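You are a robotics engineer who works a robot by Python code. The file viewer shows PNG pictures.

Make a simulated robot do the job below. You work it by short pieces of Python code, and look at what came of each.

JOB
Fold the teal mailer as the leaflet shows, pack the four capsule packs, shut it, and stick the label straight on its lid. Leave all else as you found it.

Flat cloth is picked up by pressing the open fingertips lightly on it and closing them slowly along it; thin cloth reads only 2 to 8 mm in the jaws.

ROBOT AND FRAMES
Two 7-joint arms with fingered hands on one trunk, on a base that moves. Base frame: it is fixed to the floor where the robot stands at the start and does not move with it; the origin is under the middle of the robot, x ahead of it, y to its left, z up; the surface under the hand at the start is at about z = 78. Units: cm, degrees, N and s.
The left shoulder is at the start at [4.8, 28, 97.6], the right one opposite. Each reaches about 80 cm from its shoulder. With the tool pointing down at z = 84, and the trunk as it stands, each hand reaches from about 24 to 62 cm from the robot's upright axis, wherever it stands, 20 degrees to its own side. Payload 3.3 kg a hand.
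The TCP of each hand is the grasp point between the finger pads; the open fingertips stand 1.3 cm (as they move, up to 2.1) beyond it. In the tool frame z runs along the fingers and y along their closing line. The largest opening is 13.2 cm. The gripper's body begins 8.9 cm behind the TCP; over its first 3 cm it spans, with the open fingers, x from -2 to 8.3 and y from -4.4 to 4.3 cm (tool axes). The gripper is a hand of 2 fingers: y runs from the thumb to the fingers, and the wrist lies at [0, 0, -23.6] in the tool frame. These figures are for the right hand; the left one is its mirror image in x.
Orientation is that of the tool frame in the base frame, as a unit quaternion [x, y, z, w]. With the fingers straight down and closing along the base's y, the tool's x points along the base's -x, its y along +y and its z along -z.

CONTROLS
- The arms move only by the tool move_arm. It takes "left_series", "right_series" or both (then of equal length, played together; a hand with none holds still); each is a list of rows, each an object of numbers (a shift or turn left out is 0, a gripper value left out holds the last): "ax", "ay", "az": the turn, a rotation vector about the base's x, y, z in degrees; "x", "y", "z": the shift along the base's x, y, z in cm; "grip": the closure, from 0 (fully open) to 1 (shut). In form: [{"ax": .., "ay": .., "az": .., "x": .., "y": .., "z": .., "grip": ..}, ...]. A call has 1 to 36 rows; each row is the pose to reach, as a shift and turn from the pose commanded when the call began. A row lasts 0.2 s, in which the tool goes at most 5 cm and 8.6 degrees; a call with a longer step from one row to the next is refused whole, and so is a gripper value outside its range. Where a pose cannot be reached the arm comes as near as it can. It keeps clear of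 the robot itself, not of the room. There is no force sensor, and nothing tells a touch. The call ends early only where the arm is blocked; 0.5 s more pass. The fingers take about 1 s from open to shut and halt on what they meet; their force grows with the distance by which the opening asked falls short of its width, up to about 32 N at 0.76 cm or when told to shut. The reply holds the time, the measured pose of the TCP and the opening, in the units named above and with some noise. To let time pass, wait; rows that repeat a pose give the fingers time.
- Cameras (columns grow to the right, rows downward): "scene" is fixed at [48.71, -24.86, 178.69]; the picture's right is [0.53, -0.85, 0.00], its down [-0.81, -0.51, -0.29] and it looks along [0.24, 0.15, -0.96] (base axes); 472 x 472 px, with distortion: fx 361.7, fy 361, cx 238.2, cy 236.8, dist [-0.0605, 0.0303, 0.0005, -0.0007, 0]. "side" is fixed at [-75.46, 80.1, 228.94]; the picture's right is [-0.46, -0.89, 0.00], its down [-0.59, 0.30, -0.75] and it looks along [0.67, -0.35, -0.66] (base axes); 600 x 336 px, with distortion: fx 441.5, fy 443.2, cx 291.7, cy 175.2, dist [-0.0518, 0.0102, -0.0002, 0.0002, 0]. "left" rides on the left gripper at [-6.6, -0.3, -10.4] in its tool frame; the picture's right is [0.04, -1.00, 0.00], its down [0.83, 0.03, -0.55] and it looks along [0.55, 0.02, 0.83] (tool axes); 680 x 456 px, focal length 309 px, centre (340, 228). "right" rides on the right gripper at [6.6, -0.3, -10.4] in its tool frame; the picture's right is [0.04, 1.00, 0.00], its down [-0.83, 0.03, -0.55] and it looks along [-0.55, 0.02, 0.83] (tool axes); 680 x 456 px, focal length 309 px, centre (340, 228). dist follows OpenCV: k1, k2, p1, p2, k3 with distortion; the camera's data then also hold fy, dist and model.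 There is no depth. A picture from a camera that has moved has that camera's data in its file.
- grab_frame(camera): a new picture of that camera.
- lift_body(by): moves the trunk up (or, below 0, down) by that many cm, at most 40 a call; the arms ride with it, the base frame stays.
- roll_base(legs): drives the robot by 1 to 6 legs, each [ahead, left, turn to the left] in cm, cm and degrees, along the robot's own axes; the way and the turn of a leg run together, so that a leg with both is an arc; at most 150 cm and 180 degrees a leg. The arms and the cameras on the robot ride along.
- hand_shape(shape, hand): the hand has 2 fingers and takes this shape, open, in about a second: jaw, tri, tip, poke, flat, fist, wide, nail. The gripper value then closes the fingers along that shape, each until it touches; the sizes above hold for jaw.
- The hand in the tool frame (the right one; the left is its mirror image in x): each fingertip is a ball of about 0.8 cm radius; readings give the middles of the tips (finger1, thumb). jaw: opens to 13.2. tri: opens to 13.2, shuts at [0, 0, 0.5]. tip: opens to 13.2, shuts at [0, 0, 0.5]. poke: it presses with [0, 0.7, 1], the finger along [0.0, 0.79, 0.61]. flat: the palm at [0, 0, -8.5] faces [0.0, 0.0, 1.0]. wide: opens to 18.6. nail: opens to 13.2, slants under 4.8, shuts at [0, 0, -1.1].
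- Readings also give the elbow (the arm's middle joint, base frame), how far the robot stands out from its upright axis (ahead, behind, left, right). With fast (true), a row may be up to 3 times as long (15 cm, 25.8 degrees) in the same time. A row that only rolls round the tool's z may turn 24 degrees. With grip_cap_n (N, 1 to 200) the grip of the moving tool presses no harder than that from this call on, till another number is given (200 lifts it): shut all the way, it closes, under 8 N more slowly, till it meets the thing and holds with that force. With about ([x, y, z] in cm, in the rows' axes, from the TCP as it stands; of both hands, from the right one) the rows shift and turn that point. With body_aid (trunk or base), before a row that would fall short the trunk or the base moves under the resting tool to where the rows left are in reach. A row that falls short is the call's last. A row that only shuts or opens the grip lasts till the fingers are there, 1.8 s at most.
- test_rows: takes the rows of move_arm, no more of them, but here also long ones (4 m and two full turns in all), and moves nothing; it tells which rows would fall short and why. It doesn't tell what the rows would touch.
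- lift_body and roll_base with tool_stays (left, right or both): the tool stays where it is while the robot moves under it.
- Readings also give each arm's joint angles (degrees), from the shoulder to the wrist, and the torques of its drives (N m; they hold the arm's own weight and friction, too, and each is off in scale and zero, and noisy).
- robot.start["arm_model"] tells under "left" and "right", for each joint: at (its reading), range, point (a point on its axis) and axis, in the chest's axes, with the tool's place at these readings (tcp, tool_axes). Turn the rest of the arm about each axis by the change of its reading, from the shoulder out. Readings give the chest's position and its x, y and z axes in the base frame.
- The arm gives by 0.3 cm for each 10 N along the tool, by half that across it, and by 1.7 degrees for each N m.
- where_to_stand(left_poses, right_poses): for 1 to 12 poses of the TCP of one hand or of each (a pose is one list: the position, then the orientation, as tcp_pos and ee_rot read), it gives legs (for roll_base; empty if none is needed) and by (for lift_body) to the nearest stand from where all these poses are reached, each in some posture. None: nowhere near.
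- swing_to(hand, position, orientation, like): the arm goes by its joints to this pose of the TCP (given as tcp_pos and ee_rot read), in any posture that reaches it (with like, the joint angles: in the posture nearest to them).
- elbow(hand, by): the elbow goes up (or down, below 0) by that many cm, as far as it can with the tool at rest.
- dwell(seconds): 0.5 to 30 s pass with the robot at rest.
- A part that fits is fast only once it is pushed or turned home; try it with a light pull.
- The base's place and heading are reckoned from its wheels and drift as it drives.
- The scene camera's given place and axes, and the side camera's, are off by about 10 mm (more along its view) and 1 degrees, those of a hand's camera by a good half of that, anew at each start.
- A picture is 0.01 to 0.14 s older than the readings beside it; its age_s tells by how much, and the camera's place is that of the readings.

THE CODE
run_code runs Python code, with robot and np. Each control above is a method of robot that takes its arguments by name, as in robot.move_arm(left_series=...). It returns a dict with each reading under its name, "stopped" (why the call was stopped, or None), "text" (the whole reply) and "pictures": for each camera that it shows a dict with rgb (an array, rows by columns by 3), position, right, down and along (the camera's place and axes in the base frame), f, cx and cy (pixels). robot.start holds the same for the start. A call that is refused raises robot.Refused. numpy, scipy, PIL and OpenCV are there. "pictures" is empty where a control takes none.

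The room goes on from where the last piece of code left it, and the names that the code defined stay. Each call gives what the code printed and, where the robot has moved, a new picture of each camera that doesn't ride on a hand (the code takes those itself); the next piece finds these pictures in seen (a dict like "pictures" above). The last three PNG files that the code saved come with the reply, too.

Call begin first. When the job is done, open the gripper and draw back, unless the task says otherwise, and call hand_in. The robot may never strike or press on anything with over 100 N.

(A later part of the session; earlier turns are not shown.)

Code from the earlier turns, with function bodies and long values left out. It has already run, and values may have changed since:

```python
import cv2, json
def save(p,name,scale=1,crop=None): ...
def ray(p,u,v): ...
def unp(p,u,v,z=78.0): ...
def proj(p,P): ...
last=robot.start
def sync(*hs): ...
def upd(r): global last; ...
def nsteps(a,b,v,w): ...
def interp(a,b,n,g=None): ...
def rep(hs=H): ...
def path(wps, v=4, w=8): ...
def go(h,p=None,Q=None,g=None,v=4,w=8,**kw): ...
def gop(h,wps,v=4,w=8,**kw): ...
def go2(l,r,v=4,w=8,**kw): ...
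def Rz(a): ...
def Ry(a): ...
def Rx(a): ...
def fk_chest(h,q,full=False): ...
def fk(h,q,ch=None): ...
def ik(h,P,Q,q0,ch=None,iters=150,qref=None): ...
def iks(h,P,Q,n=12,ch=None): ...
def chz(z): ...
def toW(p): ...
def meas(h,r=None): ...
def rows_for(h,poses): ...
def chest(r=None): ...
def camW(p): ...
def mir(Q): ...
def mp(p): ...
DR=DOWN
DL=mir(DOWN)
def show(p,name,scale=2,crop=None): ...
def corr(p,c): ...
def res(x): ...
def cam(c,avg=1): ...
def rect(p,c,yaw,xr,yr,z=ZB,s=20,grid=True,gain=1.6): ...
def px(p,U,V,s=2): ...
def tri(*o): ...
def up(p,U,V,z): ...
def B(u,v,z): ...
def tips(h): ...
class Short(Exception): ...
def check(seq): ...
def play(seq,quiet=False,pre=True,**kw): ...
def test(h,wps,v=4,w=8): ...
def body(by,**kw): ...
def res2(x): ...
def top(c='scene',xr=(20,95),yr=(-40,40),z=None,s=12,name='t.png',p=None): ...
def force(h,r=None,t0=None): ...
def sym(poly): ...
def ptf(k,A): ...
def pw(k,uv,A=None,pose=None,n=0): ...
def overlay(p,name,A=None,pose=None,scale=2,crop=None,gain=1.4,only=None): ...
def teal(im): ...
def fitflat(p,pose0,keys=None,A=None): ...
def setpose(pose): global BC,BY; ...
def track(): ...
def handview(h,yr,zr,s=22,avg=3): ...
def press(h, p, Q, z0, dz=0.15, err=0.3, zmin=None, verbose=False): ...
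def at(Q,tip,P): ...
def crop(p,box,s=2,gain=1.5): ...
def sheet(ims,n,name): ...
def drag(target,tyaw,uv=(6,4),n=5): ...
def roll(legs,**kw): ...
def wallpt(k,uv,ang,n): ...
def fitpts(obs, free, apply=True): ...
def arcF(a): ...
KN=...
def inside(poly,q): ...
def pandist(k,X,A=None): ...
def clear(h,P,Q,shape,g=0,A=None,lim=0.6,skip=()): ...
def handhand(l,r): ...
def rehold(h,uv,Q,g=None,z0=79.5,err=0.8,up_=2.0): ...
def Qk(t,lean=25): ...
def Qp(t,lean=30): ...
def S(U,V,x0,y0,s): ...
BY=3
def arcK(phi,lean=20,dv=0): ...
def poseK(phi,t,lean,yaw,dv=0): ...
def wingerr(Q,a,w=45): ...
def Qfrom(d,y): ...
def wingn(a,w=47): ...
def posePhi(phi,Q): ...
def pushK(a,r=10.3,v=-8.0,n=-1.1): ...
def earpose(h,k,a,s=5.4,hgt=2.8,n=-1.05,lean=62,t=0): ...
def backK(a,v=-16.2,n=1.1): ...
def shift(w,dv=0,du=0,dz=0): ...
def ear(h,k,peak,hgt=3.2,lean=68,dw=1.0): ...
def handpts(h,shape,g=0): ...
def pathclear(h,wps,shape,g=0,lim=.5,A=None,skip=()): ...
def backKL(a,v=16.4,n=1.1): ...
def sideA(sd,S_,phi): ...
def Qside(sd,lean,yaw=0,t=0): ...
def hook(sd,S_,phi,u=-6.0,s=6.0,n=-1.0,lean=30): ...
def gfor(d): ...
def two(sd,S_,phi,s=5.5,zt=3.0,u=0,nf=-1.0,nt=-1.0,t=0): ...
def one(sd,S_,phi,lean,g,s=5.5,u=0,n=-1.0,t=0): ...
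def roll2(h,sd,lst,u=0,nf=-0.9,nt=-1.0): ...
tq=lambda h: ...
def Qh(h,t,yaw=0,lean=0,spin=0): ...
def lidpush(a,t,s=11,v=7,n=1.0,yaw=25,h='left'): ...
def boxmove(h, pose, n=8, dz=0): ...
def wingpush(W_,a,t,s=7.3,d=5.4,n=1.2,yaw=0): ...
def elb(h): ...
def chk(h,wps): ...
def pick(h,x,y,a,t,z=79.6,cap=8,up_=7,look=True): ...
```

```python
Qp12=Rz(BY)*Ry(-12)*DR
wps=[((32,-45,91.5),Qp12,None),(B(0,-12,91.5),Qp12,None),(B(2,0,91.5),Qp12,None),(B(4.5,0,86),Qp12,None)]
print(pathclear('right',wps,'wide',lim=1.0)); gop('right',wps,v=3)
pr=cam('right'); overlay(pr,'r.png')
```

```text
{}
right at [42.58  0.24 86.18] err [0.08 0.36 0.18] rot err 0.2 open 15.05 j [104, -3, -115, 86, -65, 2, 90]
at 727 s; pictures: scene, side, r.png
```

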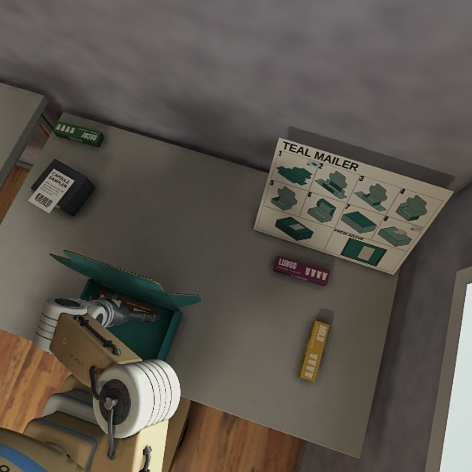

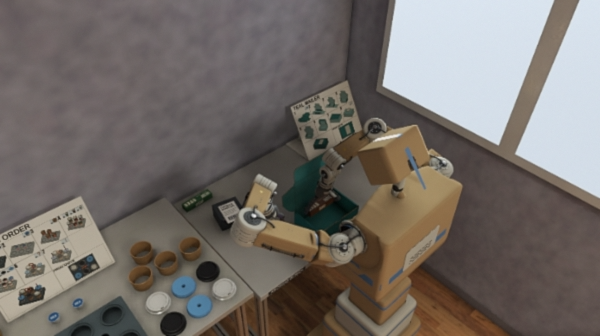

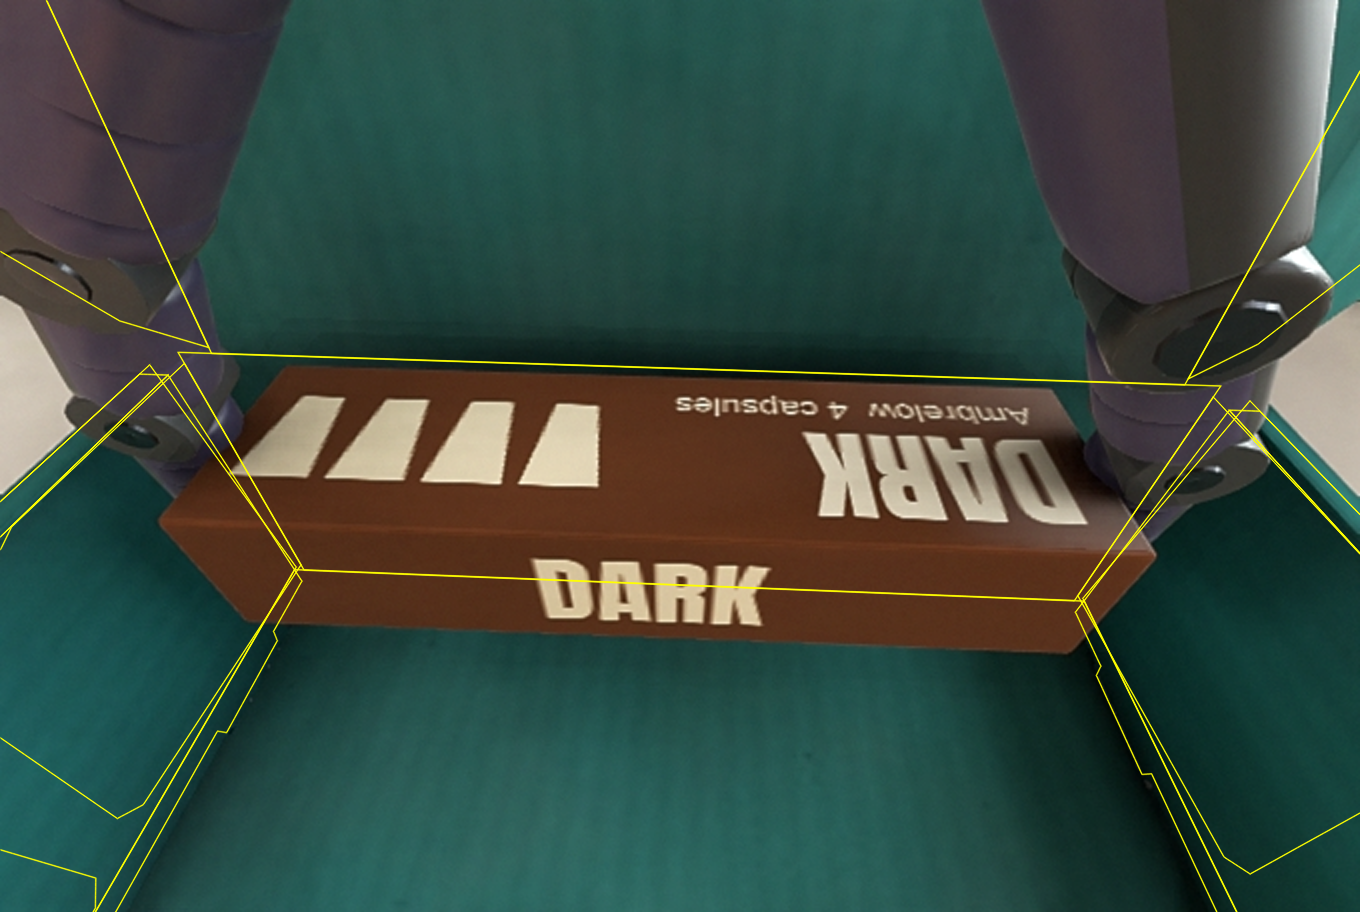

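```python
def place(h,u,v,z,Q,gopen=.11):
    go(h,B(u,v,z+1.0),Q,v=1.5,quiet=True); go(h,B(u,v,z),v=.5)
    go(h,g=gopen,quiet=True); upd(robot.dwell(seconds=.5)); print(last[h+'_opening'],last[h+'_fingertips'])
    gop(h,[(B(u,v,z+3),None,None),(B(u-2,v,91.5),None,None)],v=2,quiet=True)
    p=cam(h); overlay(p,'r.png',only=['base','K','F','PL','PR']); return p
pr=place('right',5.15,-.25,79.85,Qp12)
```

```text
right at [43.25 -0.25 80.06] err [0.1  0.12 0.21] rot err 0.2 open 15.31 j [96, -5, -120, 80, -60, -3, 86]
16.37 [[0.05, 9.15, -0.58], [-0.01, -9.11, -0.55]]
at 734 s; pictures: scene, side, r.png
```

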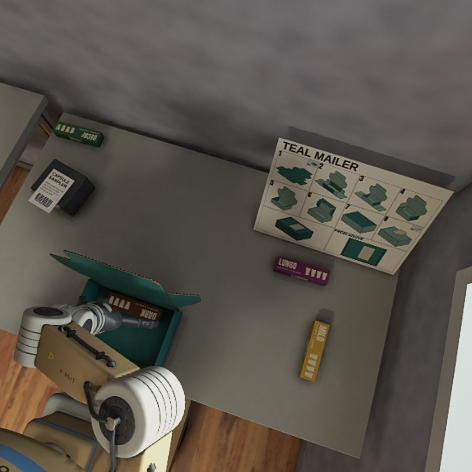

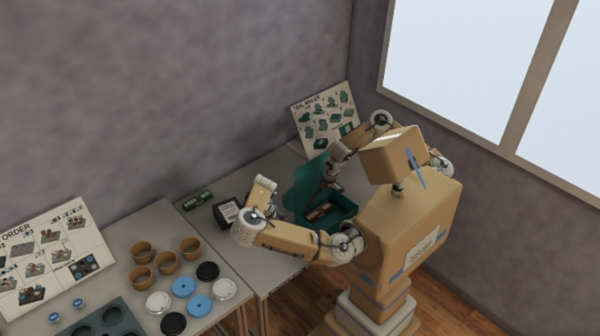

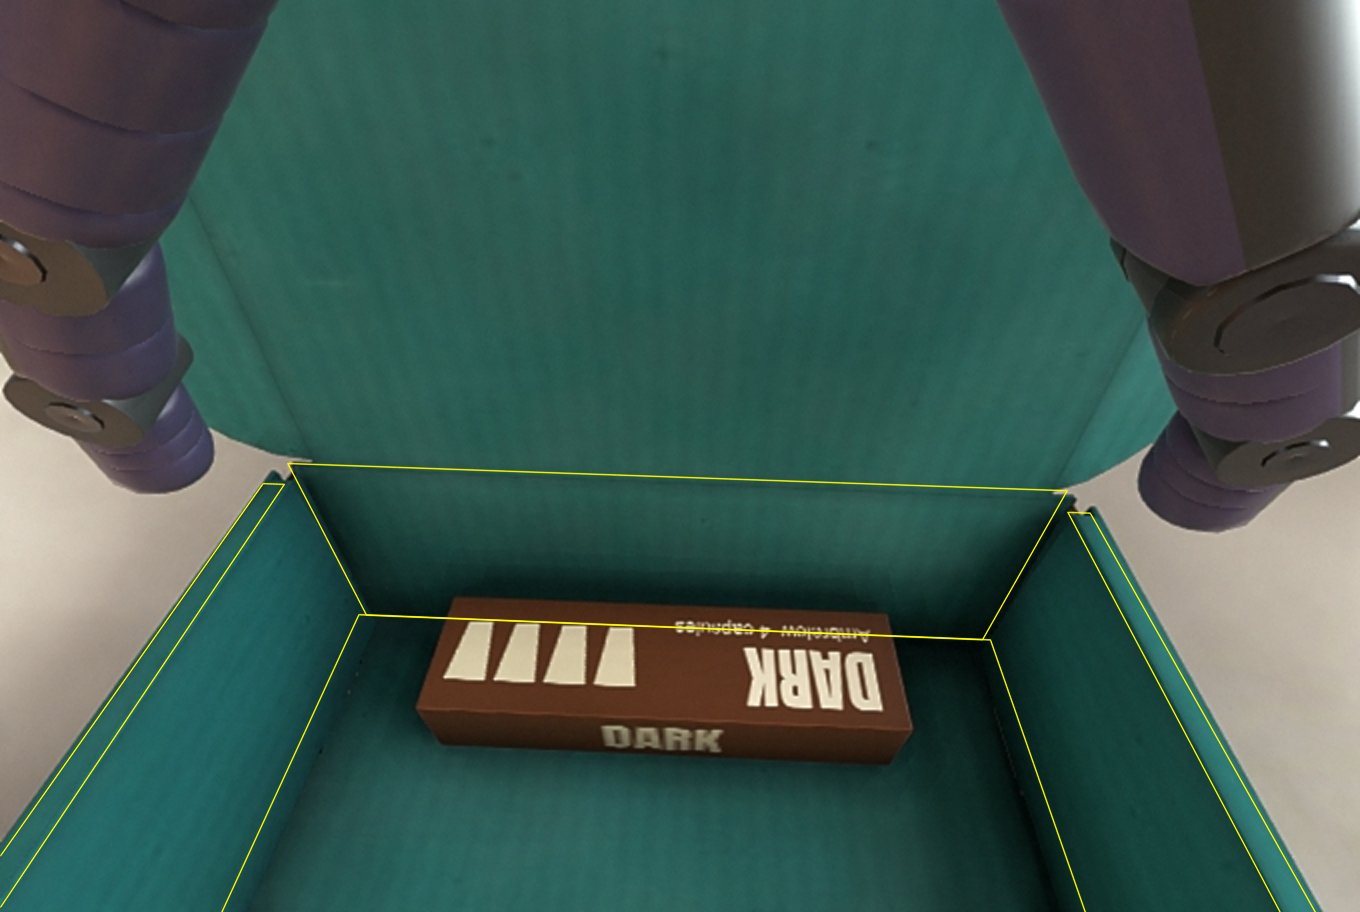

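```python
print(up(pr,417,710,81.1),up(pr,912,730,81.1),up(pr,454,598,81.1),up(pr,888,615,81.1))
gop('right',[(B(0,-12,92),None,None),((37,-32,92),None,None)],v=3.5,quiet=True)
roll([[1.5,-10,0]])
for t in (10,14,25):
    for nm,(x,y,a) in dict(MILD=(47.05,-49,89.2),LUNGO=(66.6,-40.3,.8)).items():
        Q=Rz(a)*Ry(-t)*DR; print(t,nm,chk('right',[((x,y,88),Q,None),((x,y,79.6),Q,None)]))
```

```text
[41.1   7.37 81.1 ] [41.14 -7.54 81.1 ] [45.02  7.42 81.1 ] [45.02 -7.61 81.1 ]
robot [ 1.17 -3.73] 0.10000000000000142 None
10 MILD True
10 LUNGO right hand would fall short: row 7, 8, 9, 10, 11 (row 7: joint 3 at its end (1 is at the shoulder); short by 2.3 cm and 0.0 degrees; no clear posture reaches the last pose from here; it does with the base 10.0 cm ahead and 0.0 to 
14 MILD True
14 LUNGO right hand would fall short: row 7, 8, 9, 10, 11 (row 7: joint 3 at its end (1 is at the shoulder); short by 0.6 cm and 0.0 degrees; the last pose is in reach with the trunk moved by -15.0 cm; with body_aid the robot looks for a p
25 MILD True
25 LUNGO right hand would fall short: row 11 (row 11: joint 3 at its end (1 is at the shoulder); short by 1.0 cm and 0.0 degrees; another posture of the arm reaches the last pose; with body_aid the robot looks for a place from which the ro
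at 738 s; pictures: scene, side
```

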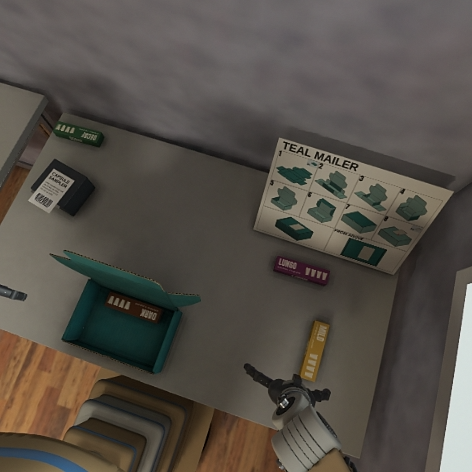

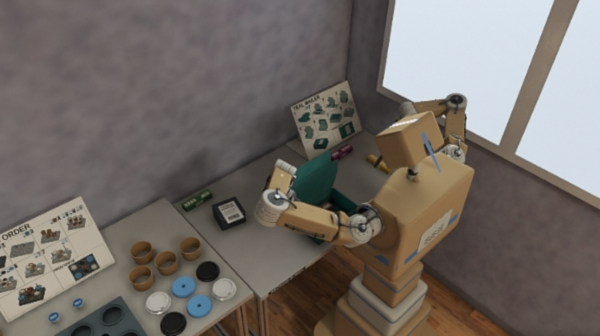

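```python
p1=pick('right',47.05,-49.0,89.2,10); print(elb('right'))
```

```text
open 15.12 [[0.0, 8.15, 0.03], [0.03, -8.24, -0.1]]
right at [ 46.98 -48.79  86.73] err [-0.07  0.21  0.13] rot err 0.3 open 15.06 j [105, 45, -125, 60, -69, 30, -72]
open 15.06 [[0.0, 8.15, 0.03], [0.03, -8.24, -0.1]]
[ 26.  -51.1 121.5]
at 747 s; pictures: scene, side, a.png
```

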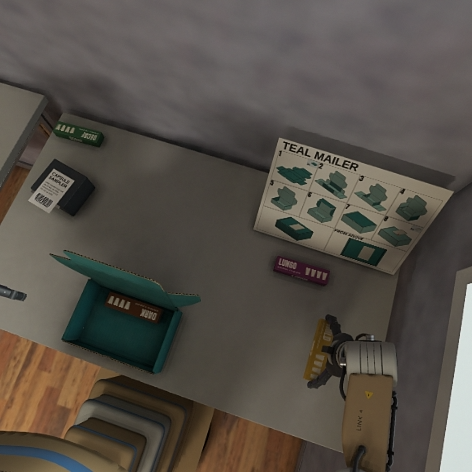

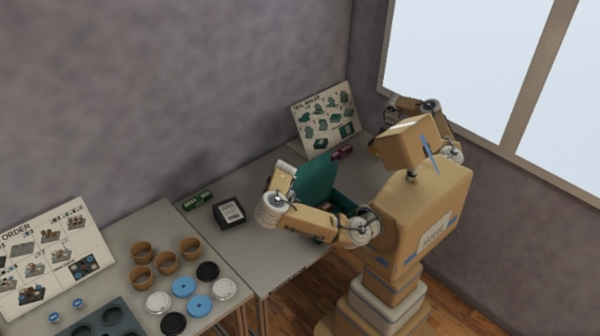

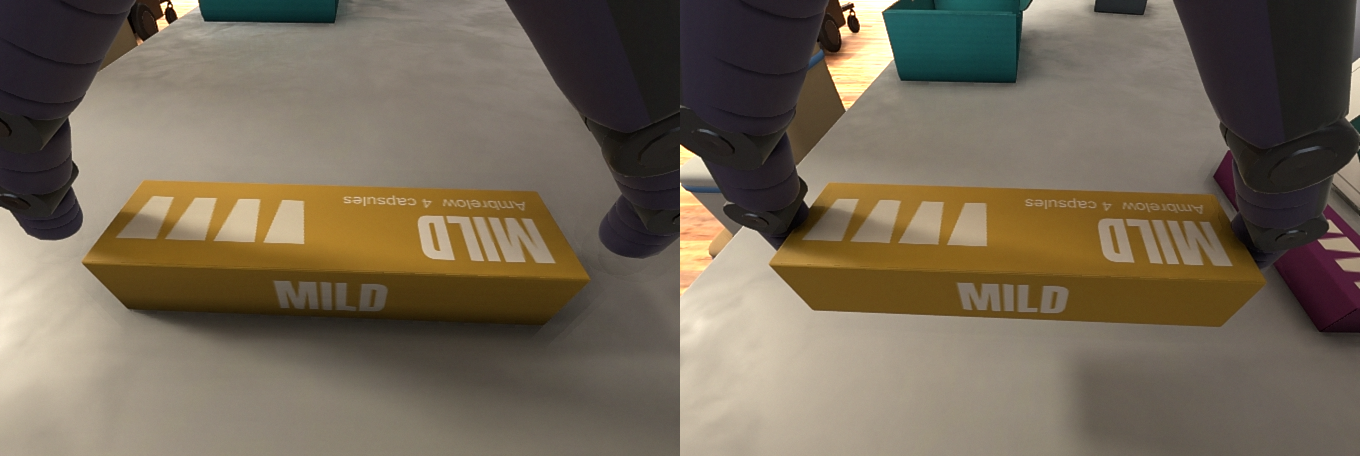

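```python
Qp10=Rz(BY)*Ry(-10)*DR
gop('right',[((45,-46,91.5),None,None),((38,-38,91.5),Qp10,None)],v=3,quiet=True)
roll([[-1.5,10,0]])
wps=[(B(0,-12,91.5),Qp10,None),(B(0.5,-.25,91.5),Qp10,None),(B(.6,-.25,85),Qp10,None)]
print(pathclear('right',wps+[(B(.85,-.25,79.85),Qp10,None)],'wide',lim=1.0)); gop('right',wps,v=3)
pr=cam('right'); overlay(pr,'r.png',only=['base','K','F','PL','PR'])
```

```text
robot [-0.15  6.64] 0.20000000000000107 None
{'PR:thmid': 1.0, 'IR:thmid': 0.9}
right at [38.73 -0.22 84.95] err [ 0.13  0.15 -0.05] rot err 0.2 open 14.9 j [104, -1, -114, 96, -65, 0, 97]
at 756 s; pictures: scene, side, r.png
```

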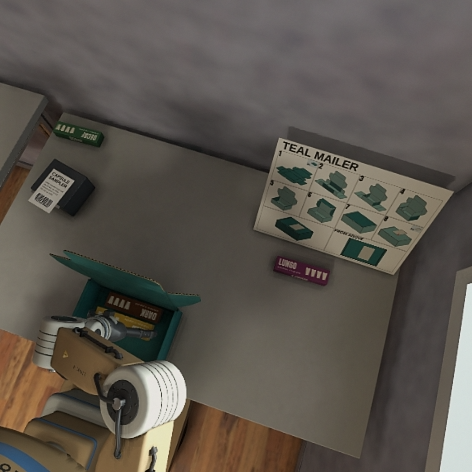

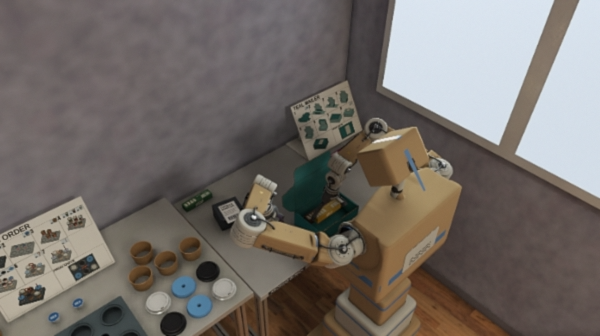

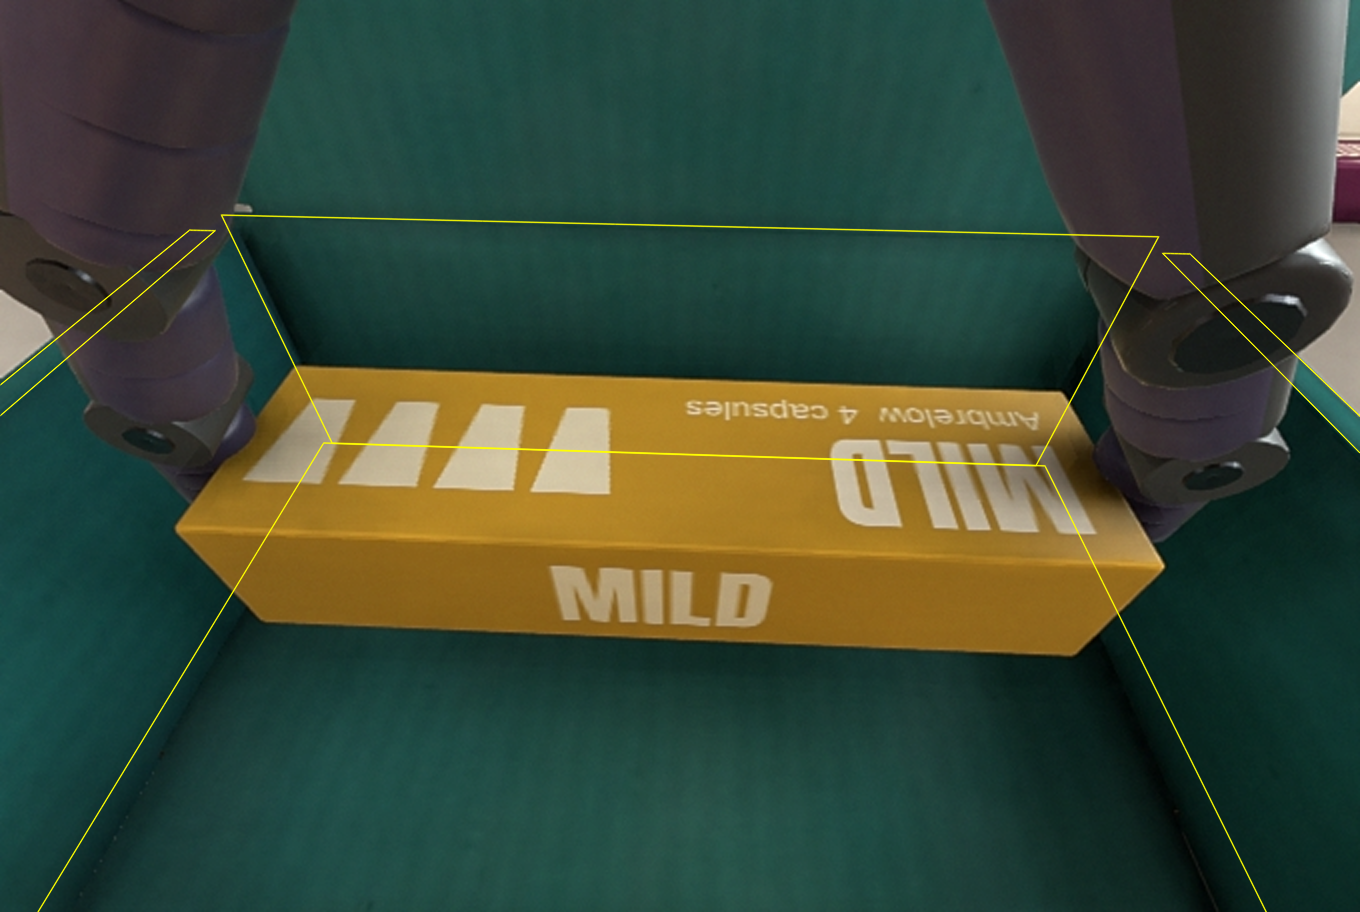

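```python
go('right',B(.65,-.35,81.5),v=1.5,quiet=True)
pr=place('right',.95,-.35,79.85,Qp10)
```

```text
right at [39.08 -0.38 80.06] err [0.13 0.09 0.21] rot err 0.3 open 14.99 j [98, -3, -118, 91, -62, -5, 94]
16.53 [[-0.01, 9.08, -0.49], [0.04, -9.22, -0.65]]
at 761 s; pictures: scene, side, r.png
```

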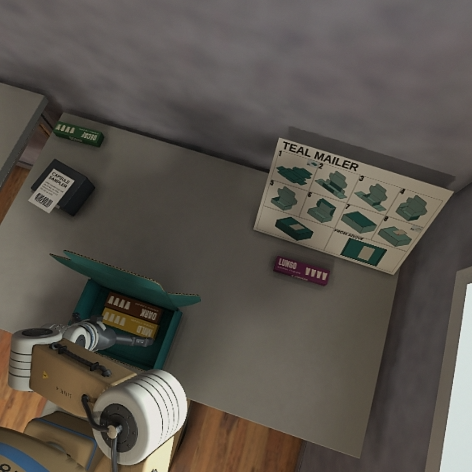

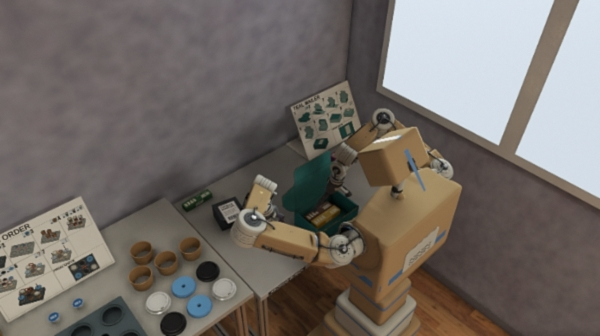

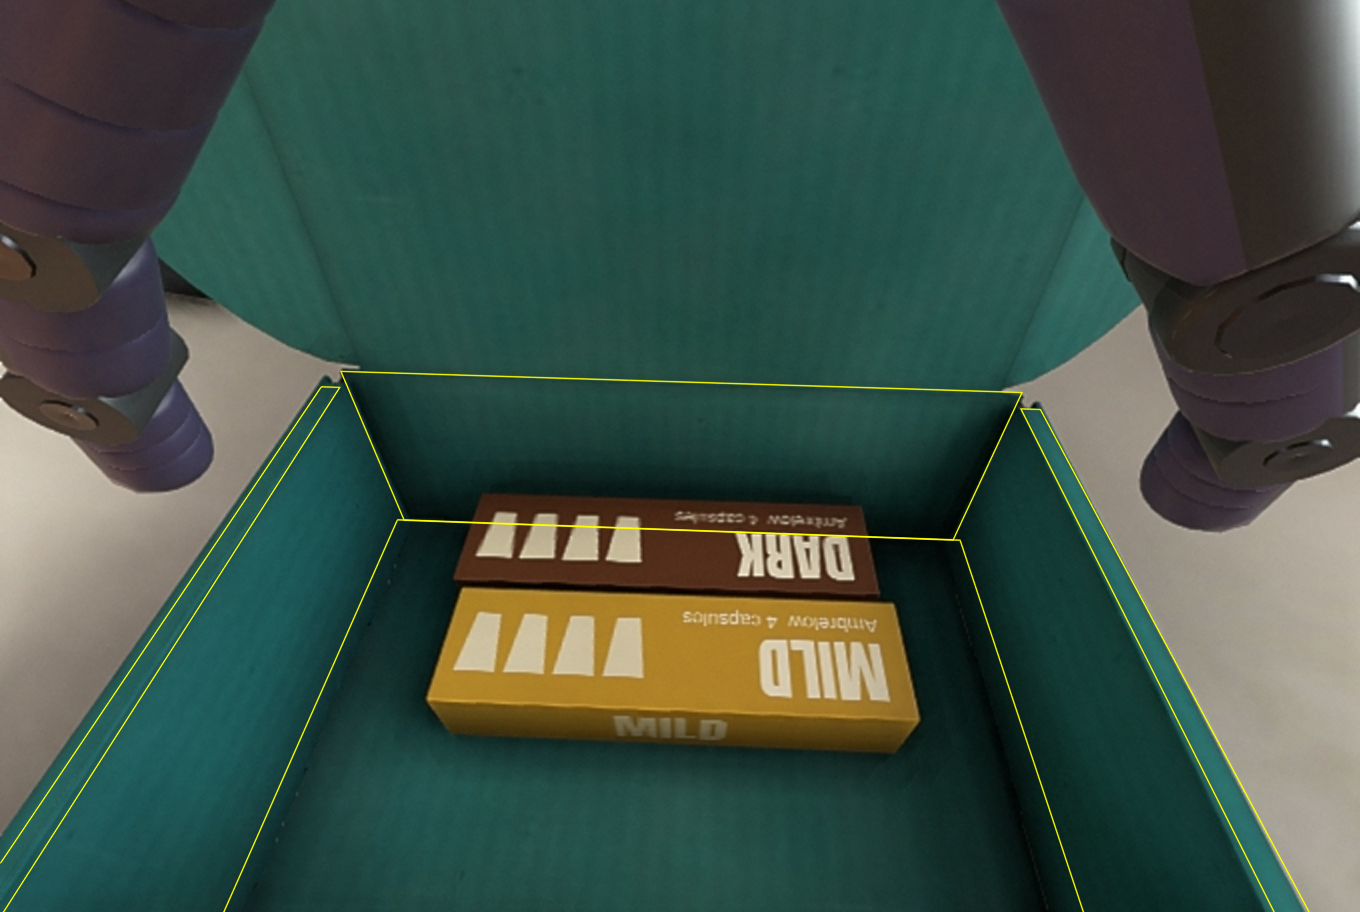

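```python
gop('right',[(B(-1,-12,92),None,None),((40,-30,92),None,None)],v=3.5,quiet=True)
roll([[2,-14,0]])
for t in (22,26,30):
    Q=Rz(.8)*Ry(-t)*DR; print(t,chk('right',[((66.6,-40.3,87.6),Q,None),((66.6,-40.3,79.6),Q,None)]),clear('right',B(5.1,-.3,82.65),Rz(BY)*Ry(-t)*DR,'wide',lim=1.5))
```

```text
robot [ 1.56 -7.82] -0.09999999999999964 None
22 right hand would fall short: row 9 (row 9: joint 3 at its end (1 is at the shoulder); short by 1.8 cm and 0.0 degrees; another posture of the arm reaches the last pose; with body_aid the robot looks for a place from which the rows {'IL:f1mid': 1.5, 'eKR:thmid': 1.2, 'PR:thmid': 1.1, 'IR:thmid': 0.9, 'IR:thdist': 1.2, 'IR:thdistTIP': 1.3}
26 True {'IL:f1mid': 1.5, 'eKR:thmid': 1.2, 'PR:thmid': 1.1, 'IR:thmid': 0.9, 'IR:thdist': 1.2, 'IR:thdistTIP': 1.3}
30 True {'IL:f1mid': 1.5, 'eKR:thmid': 1.2, 'PR:thmid': 1.2, 'IR:thmid': 0.9, 'IR:thdist': 1.2, 'IR:thdistTIP': 1.3}
at 765 s; pictures: scene, side
```

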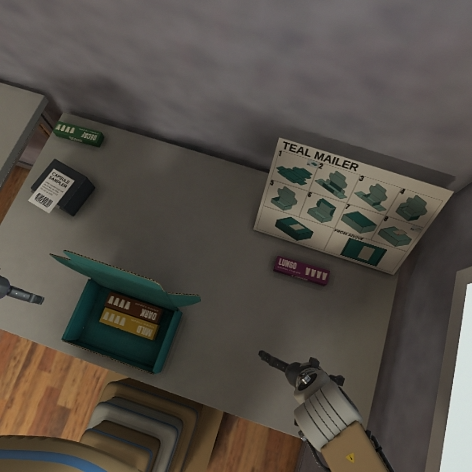

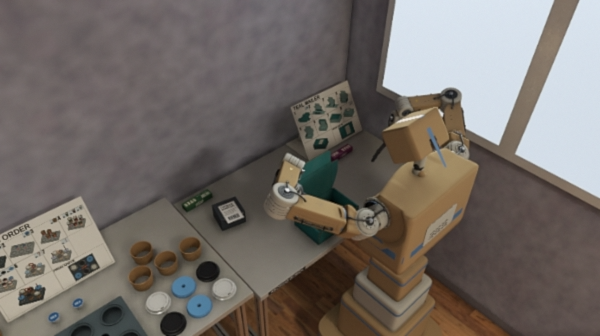

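```python
go('right',(63,-46,92),Ry(-32)*DR,.04,v=3)
pr=cam('right',3); show(pr,'r.png')
save(rect(pr,(0,0),0,(60,72),(-52,-28),80.8,40),'t.png')
```

```text
right at [ 62.87 -45.67  92.25] err [-0.13  0.33  0.25] rot err 0.3 open 17.95 j [107, 40, -120, 73, -48, -2, 36]
at 768 s; pictures: scene, side, r.png, t.png
```

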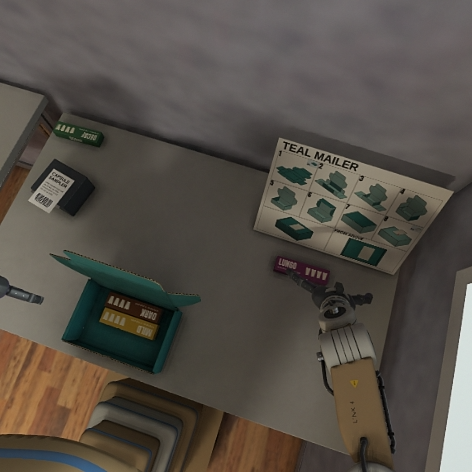

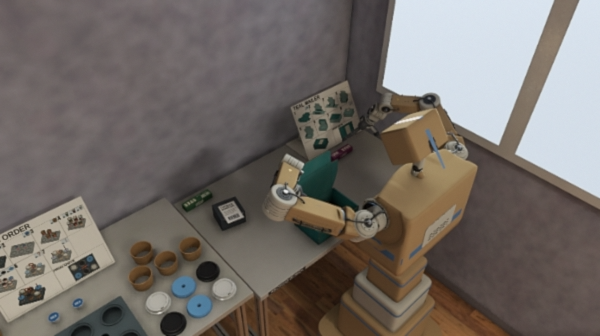

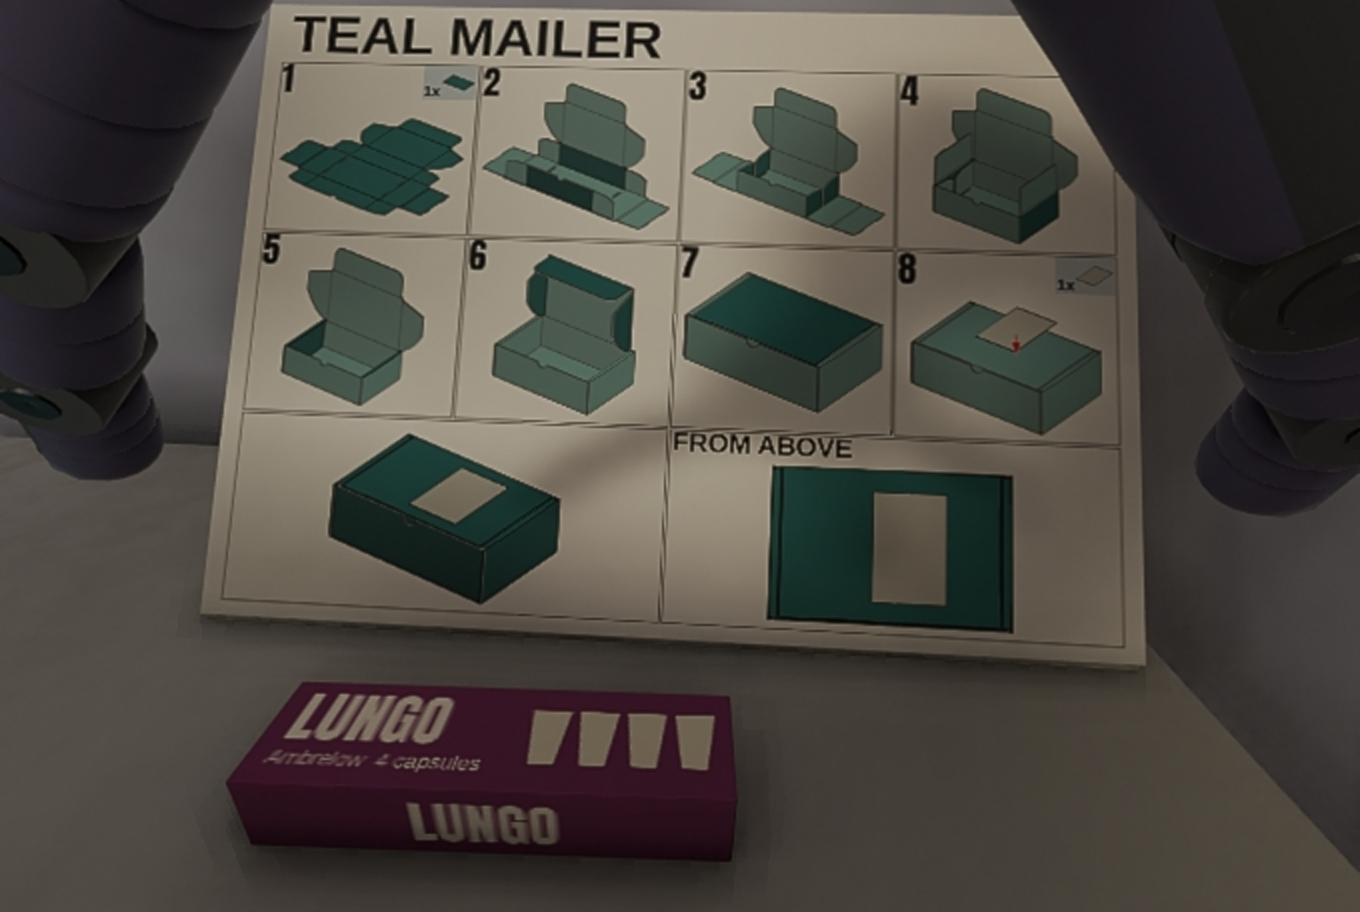

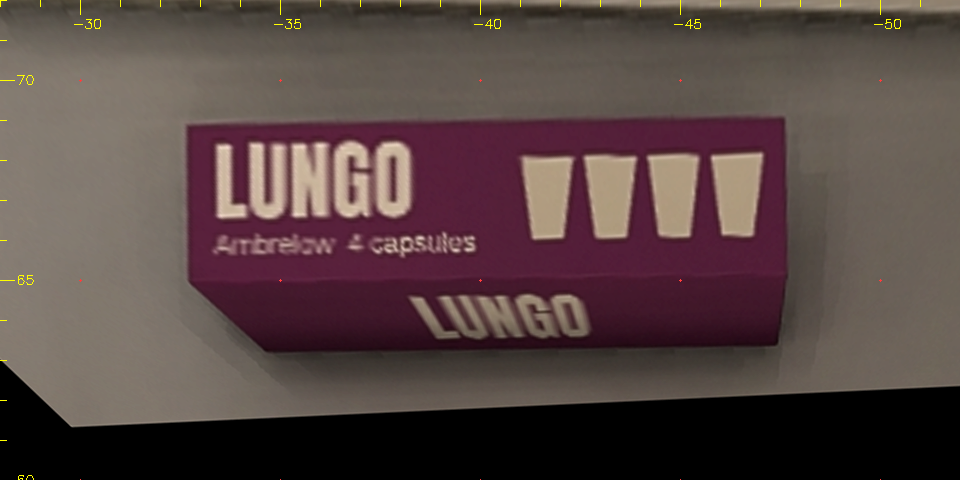

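```python
LEAF=pr
im=cv2.resize(pr['rgb'][::-1,::-1].copy(),None,fx=2,fy=2,interpolation=cv2.INTER_CUBIC)
src=np.float32([(773,466),(1013,476),(1013,632),(768,619)]); sc=40
dst=np.float32([(-12.45,-8.05),(12.45,-8.05),(12.45,8.05),(-12.45,8.05)])*sc+[560,380]
Hm=cv2.getPerspectiveTransform(src,np.float32(dst)); out=np.clip(cv2.warpPerspective(im,Hm,(1120,760),flags=cv2.INTER_CUBIC)*2.0,0,255).astype(np.uint8)
for a in range(-13,14): cv2.line(out,(560+a*sc,372),(560+a*sc,388),(255,0,0),1)
for a in range(-9,10): cv2.line(out,(552,380+a*sc),(568,380+a*sc),(255,0,0),1)
save(out,'leaf.png')
p1=pick('right',66.95,-40.2,.8,27)
```

```text
open 15.03 [[-0.01, 8.17, 0.02], [0.01, -8.24, 0.01]]
right at [ 67.06 -40.07  86.83] err [0.11 0.13 0.23] rot err 0.3 open 15.01 j [98, 19, -125, 44, -45, 13, 36]
open 15.01 [[-0.01, 8.17, 0.02], [0.01, -8.24, 0.01]]
at 775 s; pictures: scene, side, leaf.png, a.png
```

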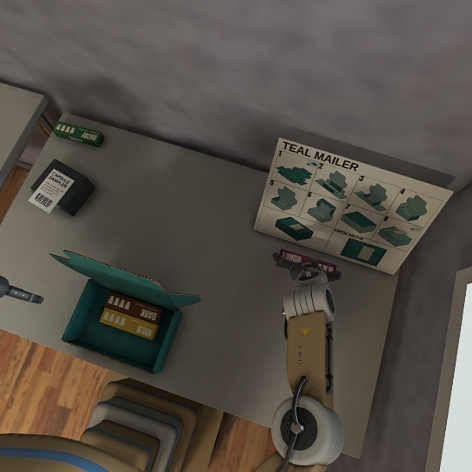

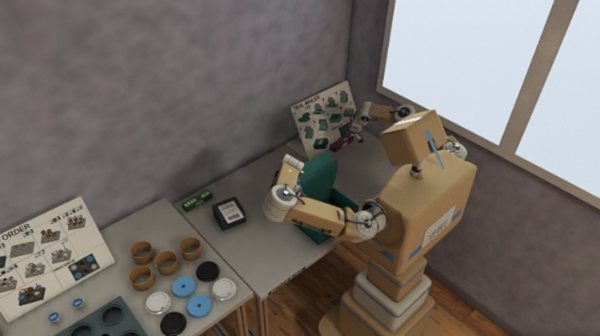

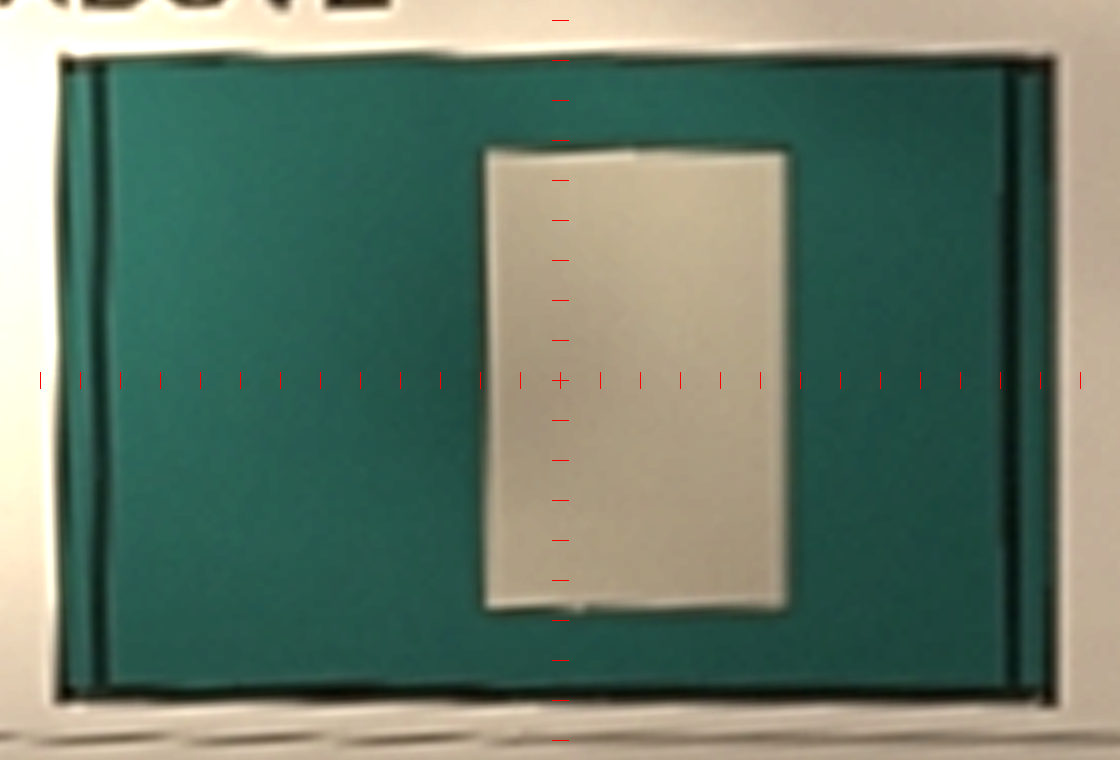

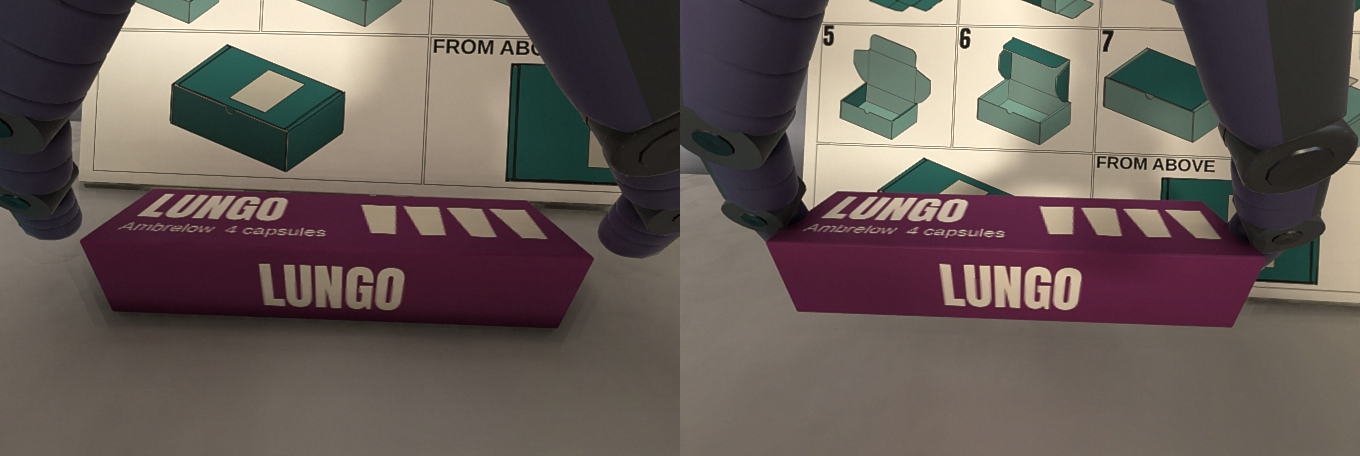

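```python
Qp27=Rz(BY)*Ry(-27)*DR
gop('right',[((60,-41,90),None,None),((44,-40,91.5),Qp27,None)],v=3,quiet=True)
roll([[-3,14,0]]); rep()
wps=[(B(2,-12,91.5),Qp27,None),(B(3,-.25,91.5),Qp27,None),(B(4.8,-.25,86),Qp27,None)]
print(pathclear('right',wps+[(B(5.1,-.25,82.65),Qp27,None)],'wide',lim=1.0)); gop('right',wps,v=3)
pr=cam('right'); overlay(pr,'r.png',only=['base','K','F','PL','PR'])
```

```text
robot [-1.02  6.38] -0.1999999999999993 None
left at [35.18 32.12 98.07] err [0. 0. 0.] rot err 0.0 open 4.02 j [128, 49, -117, 115, -67, 28, 69]
right at [ 40.89 -26.1   91.75] err [0. 0. 0.] rot err 0.0 open 14.78 j [118, 53, -120, 128, -66, -19, 71]
{'PR:thmid': 1.0, 'IR:thmid': 0.9}
right at [42.82 -0.09 85.81] err [ 0.02  0.28 -0.19] rot err 0.3 open 15.07 j [106, -4, -118, 100, -65, -17, 103]
at 783 s; pictures: scene, side, r.png
```

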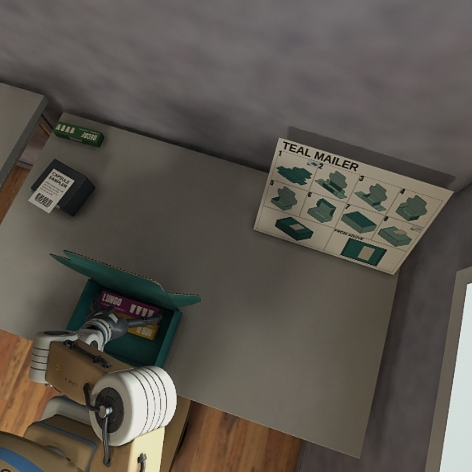

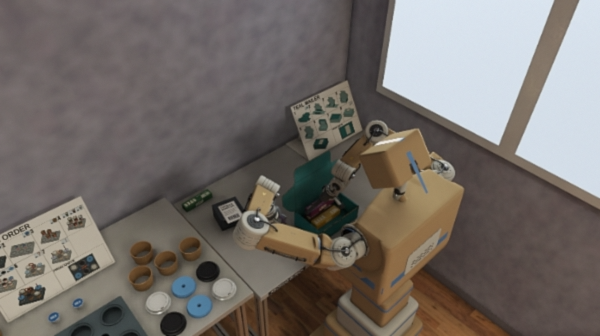

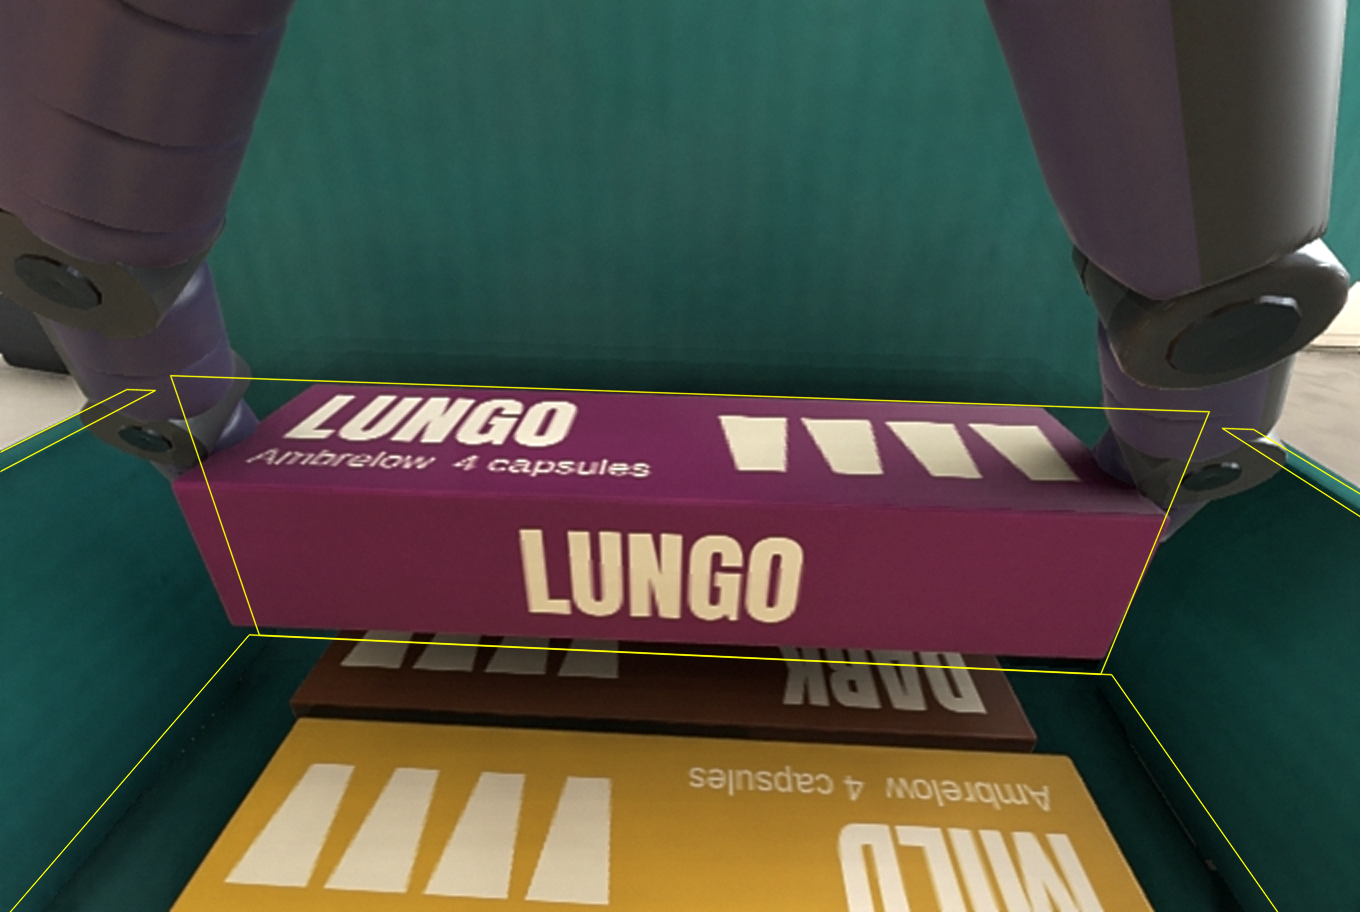

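```python
pr=place('right',5.25,-.3,82.7,Qp27)
```

```text
right at [43.21 -0.44 82.85] err [-0.04 -0.02  0.15] rot err 0.3 open 15.13 j [102, -4, -120, 96, -62, -20, 100]
16.52 [[0.06, 9.05, -0.47], [-0.07, -9.15, -0.64]]
at 787 s; pictures: scene, side, r.png
```

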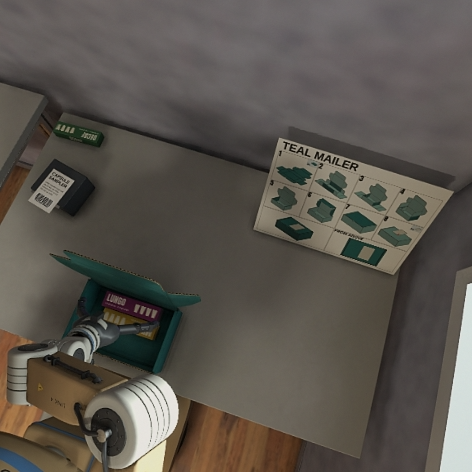

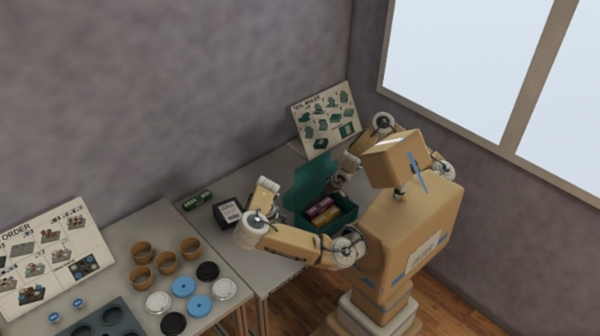

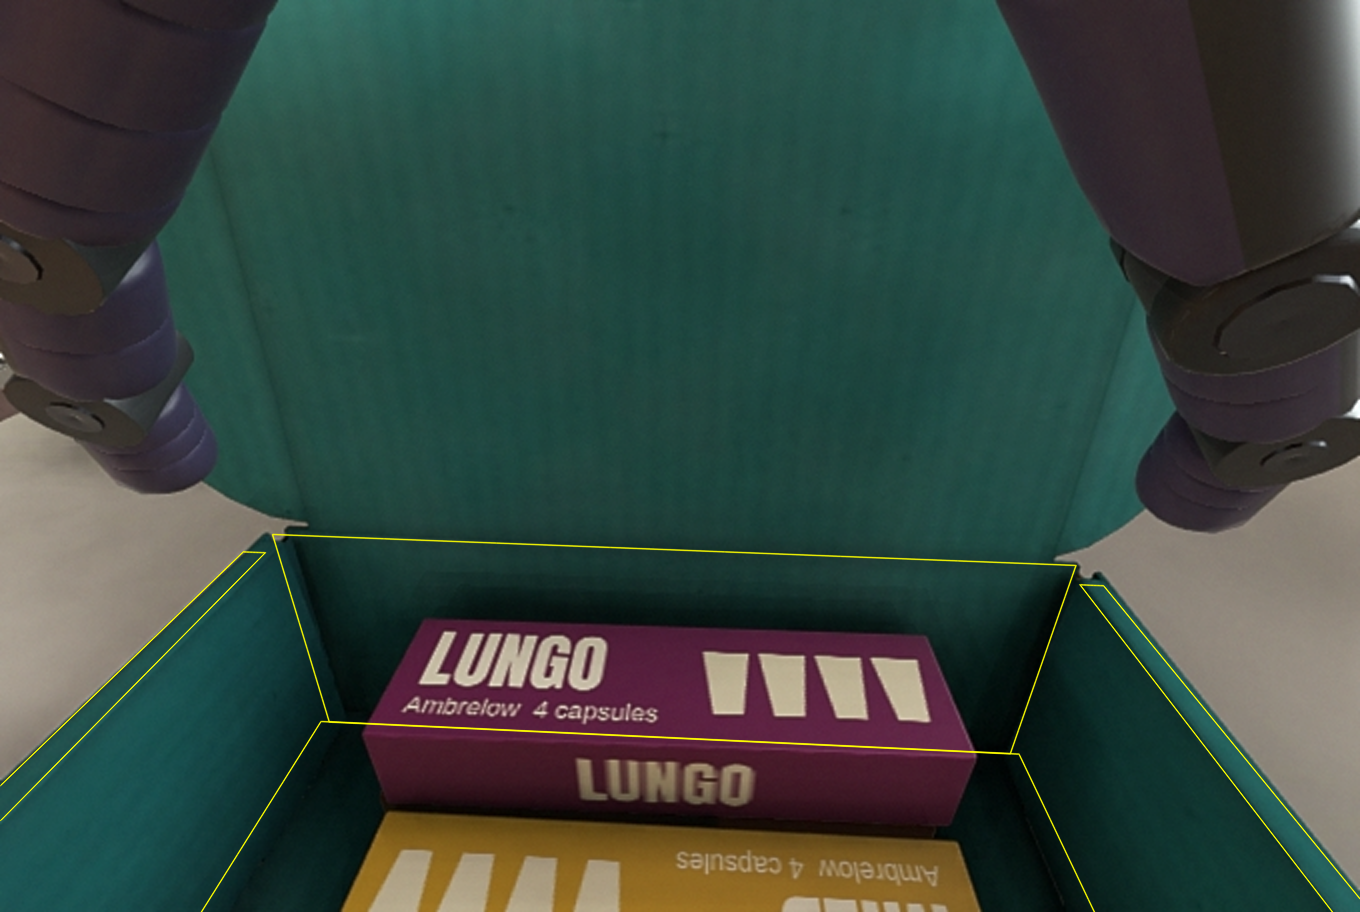

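```python
gop('right',[(B(0,-10,93),Qp12,None),((30,-24,97),Rx(12)*DR,None)],v=3.5,quiet=True)
upd(robot.hand_shape(shape='wide',hand='left'))
go('left',(56,36,99),Ry(-22)*DL,0,v=3); print(elb('left'))
pl=cam('left',3); show(pl,'l.png'); PL1=pl
ps=cam('scene',3)
save(np.hstack([rect(pl,(0,0),0,(55,98),(20,55),80.8,18),rect(ps,(0,0),0,(55,98),(20,55),80.8,18)]),'t.png')
```

```text
left at [55.89 35.88 98.98] err [-0.11 -0.12 -0.02] rot err 0.3 open 18.58 j [121, 27, -124, 76, -62, 13, 51]
[ 26.   45.1 129.4]
at 794 s; pictures: scene, side, l.png, t.png
```

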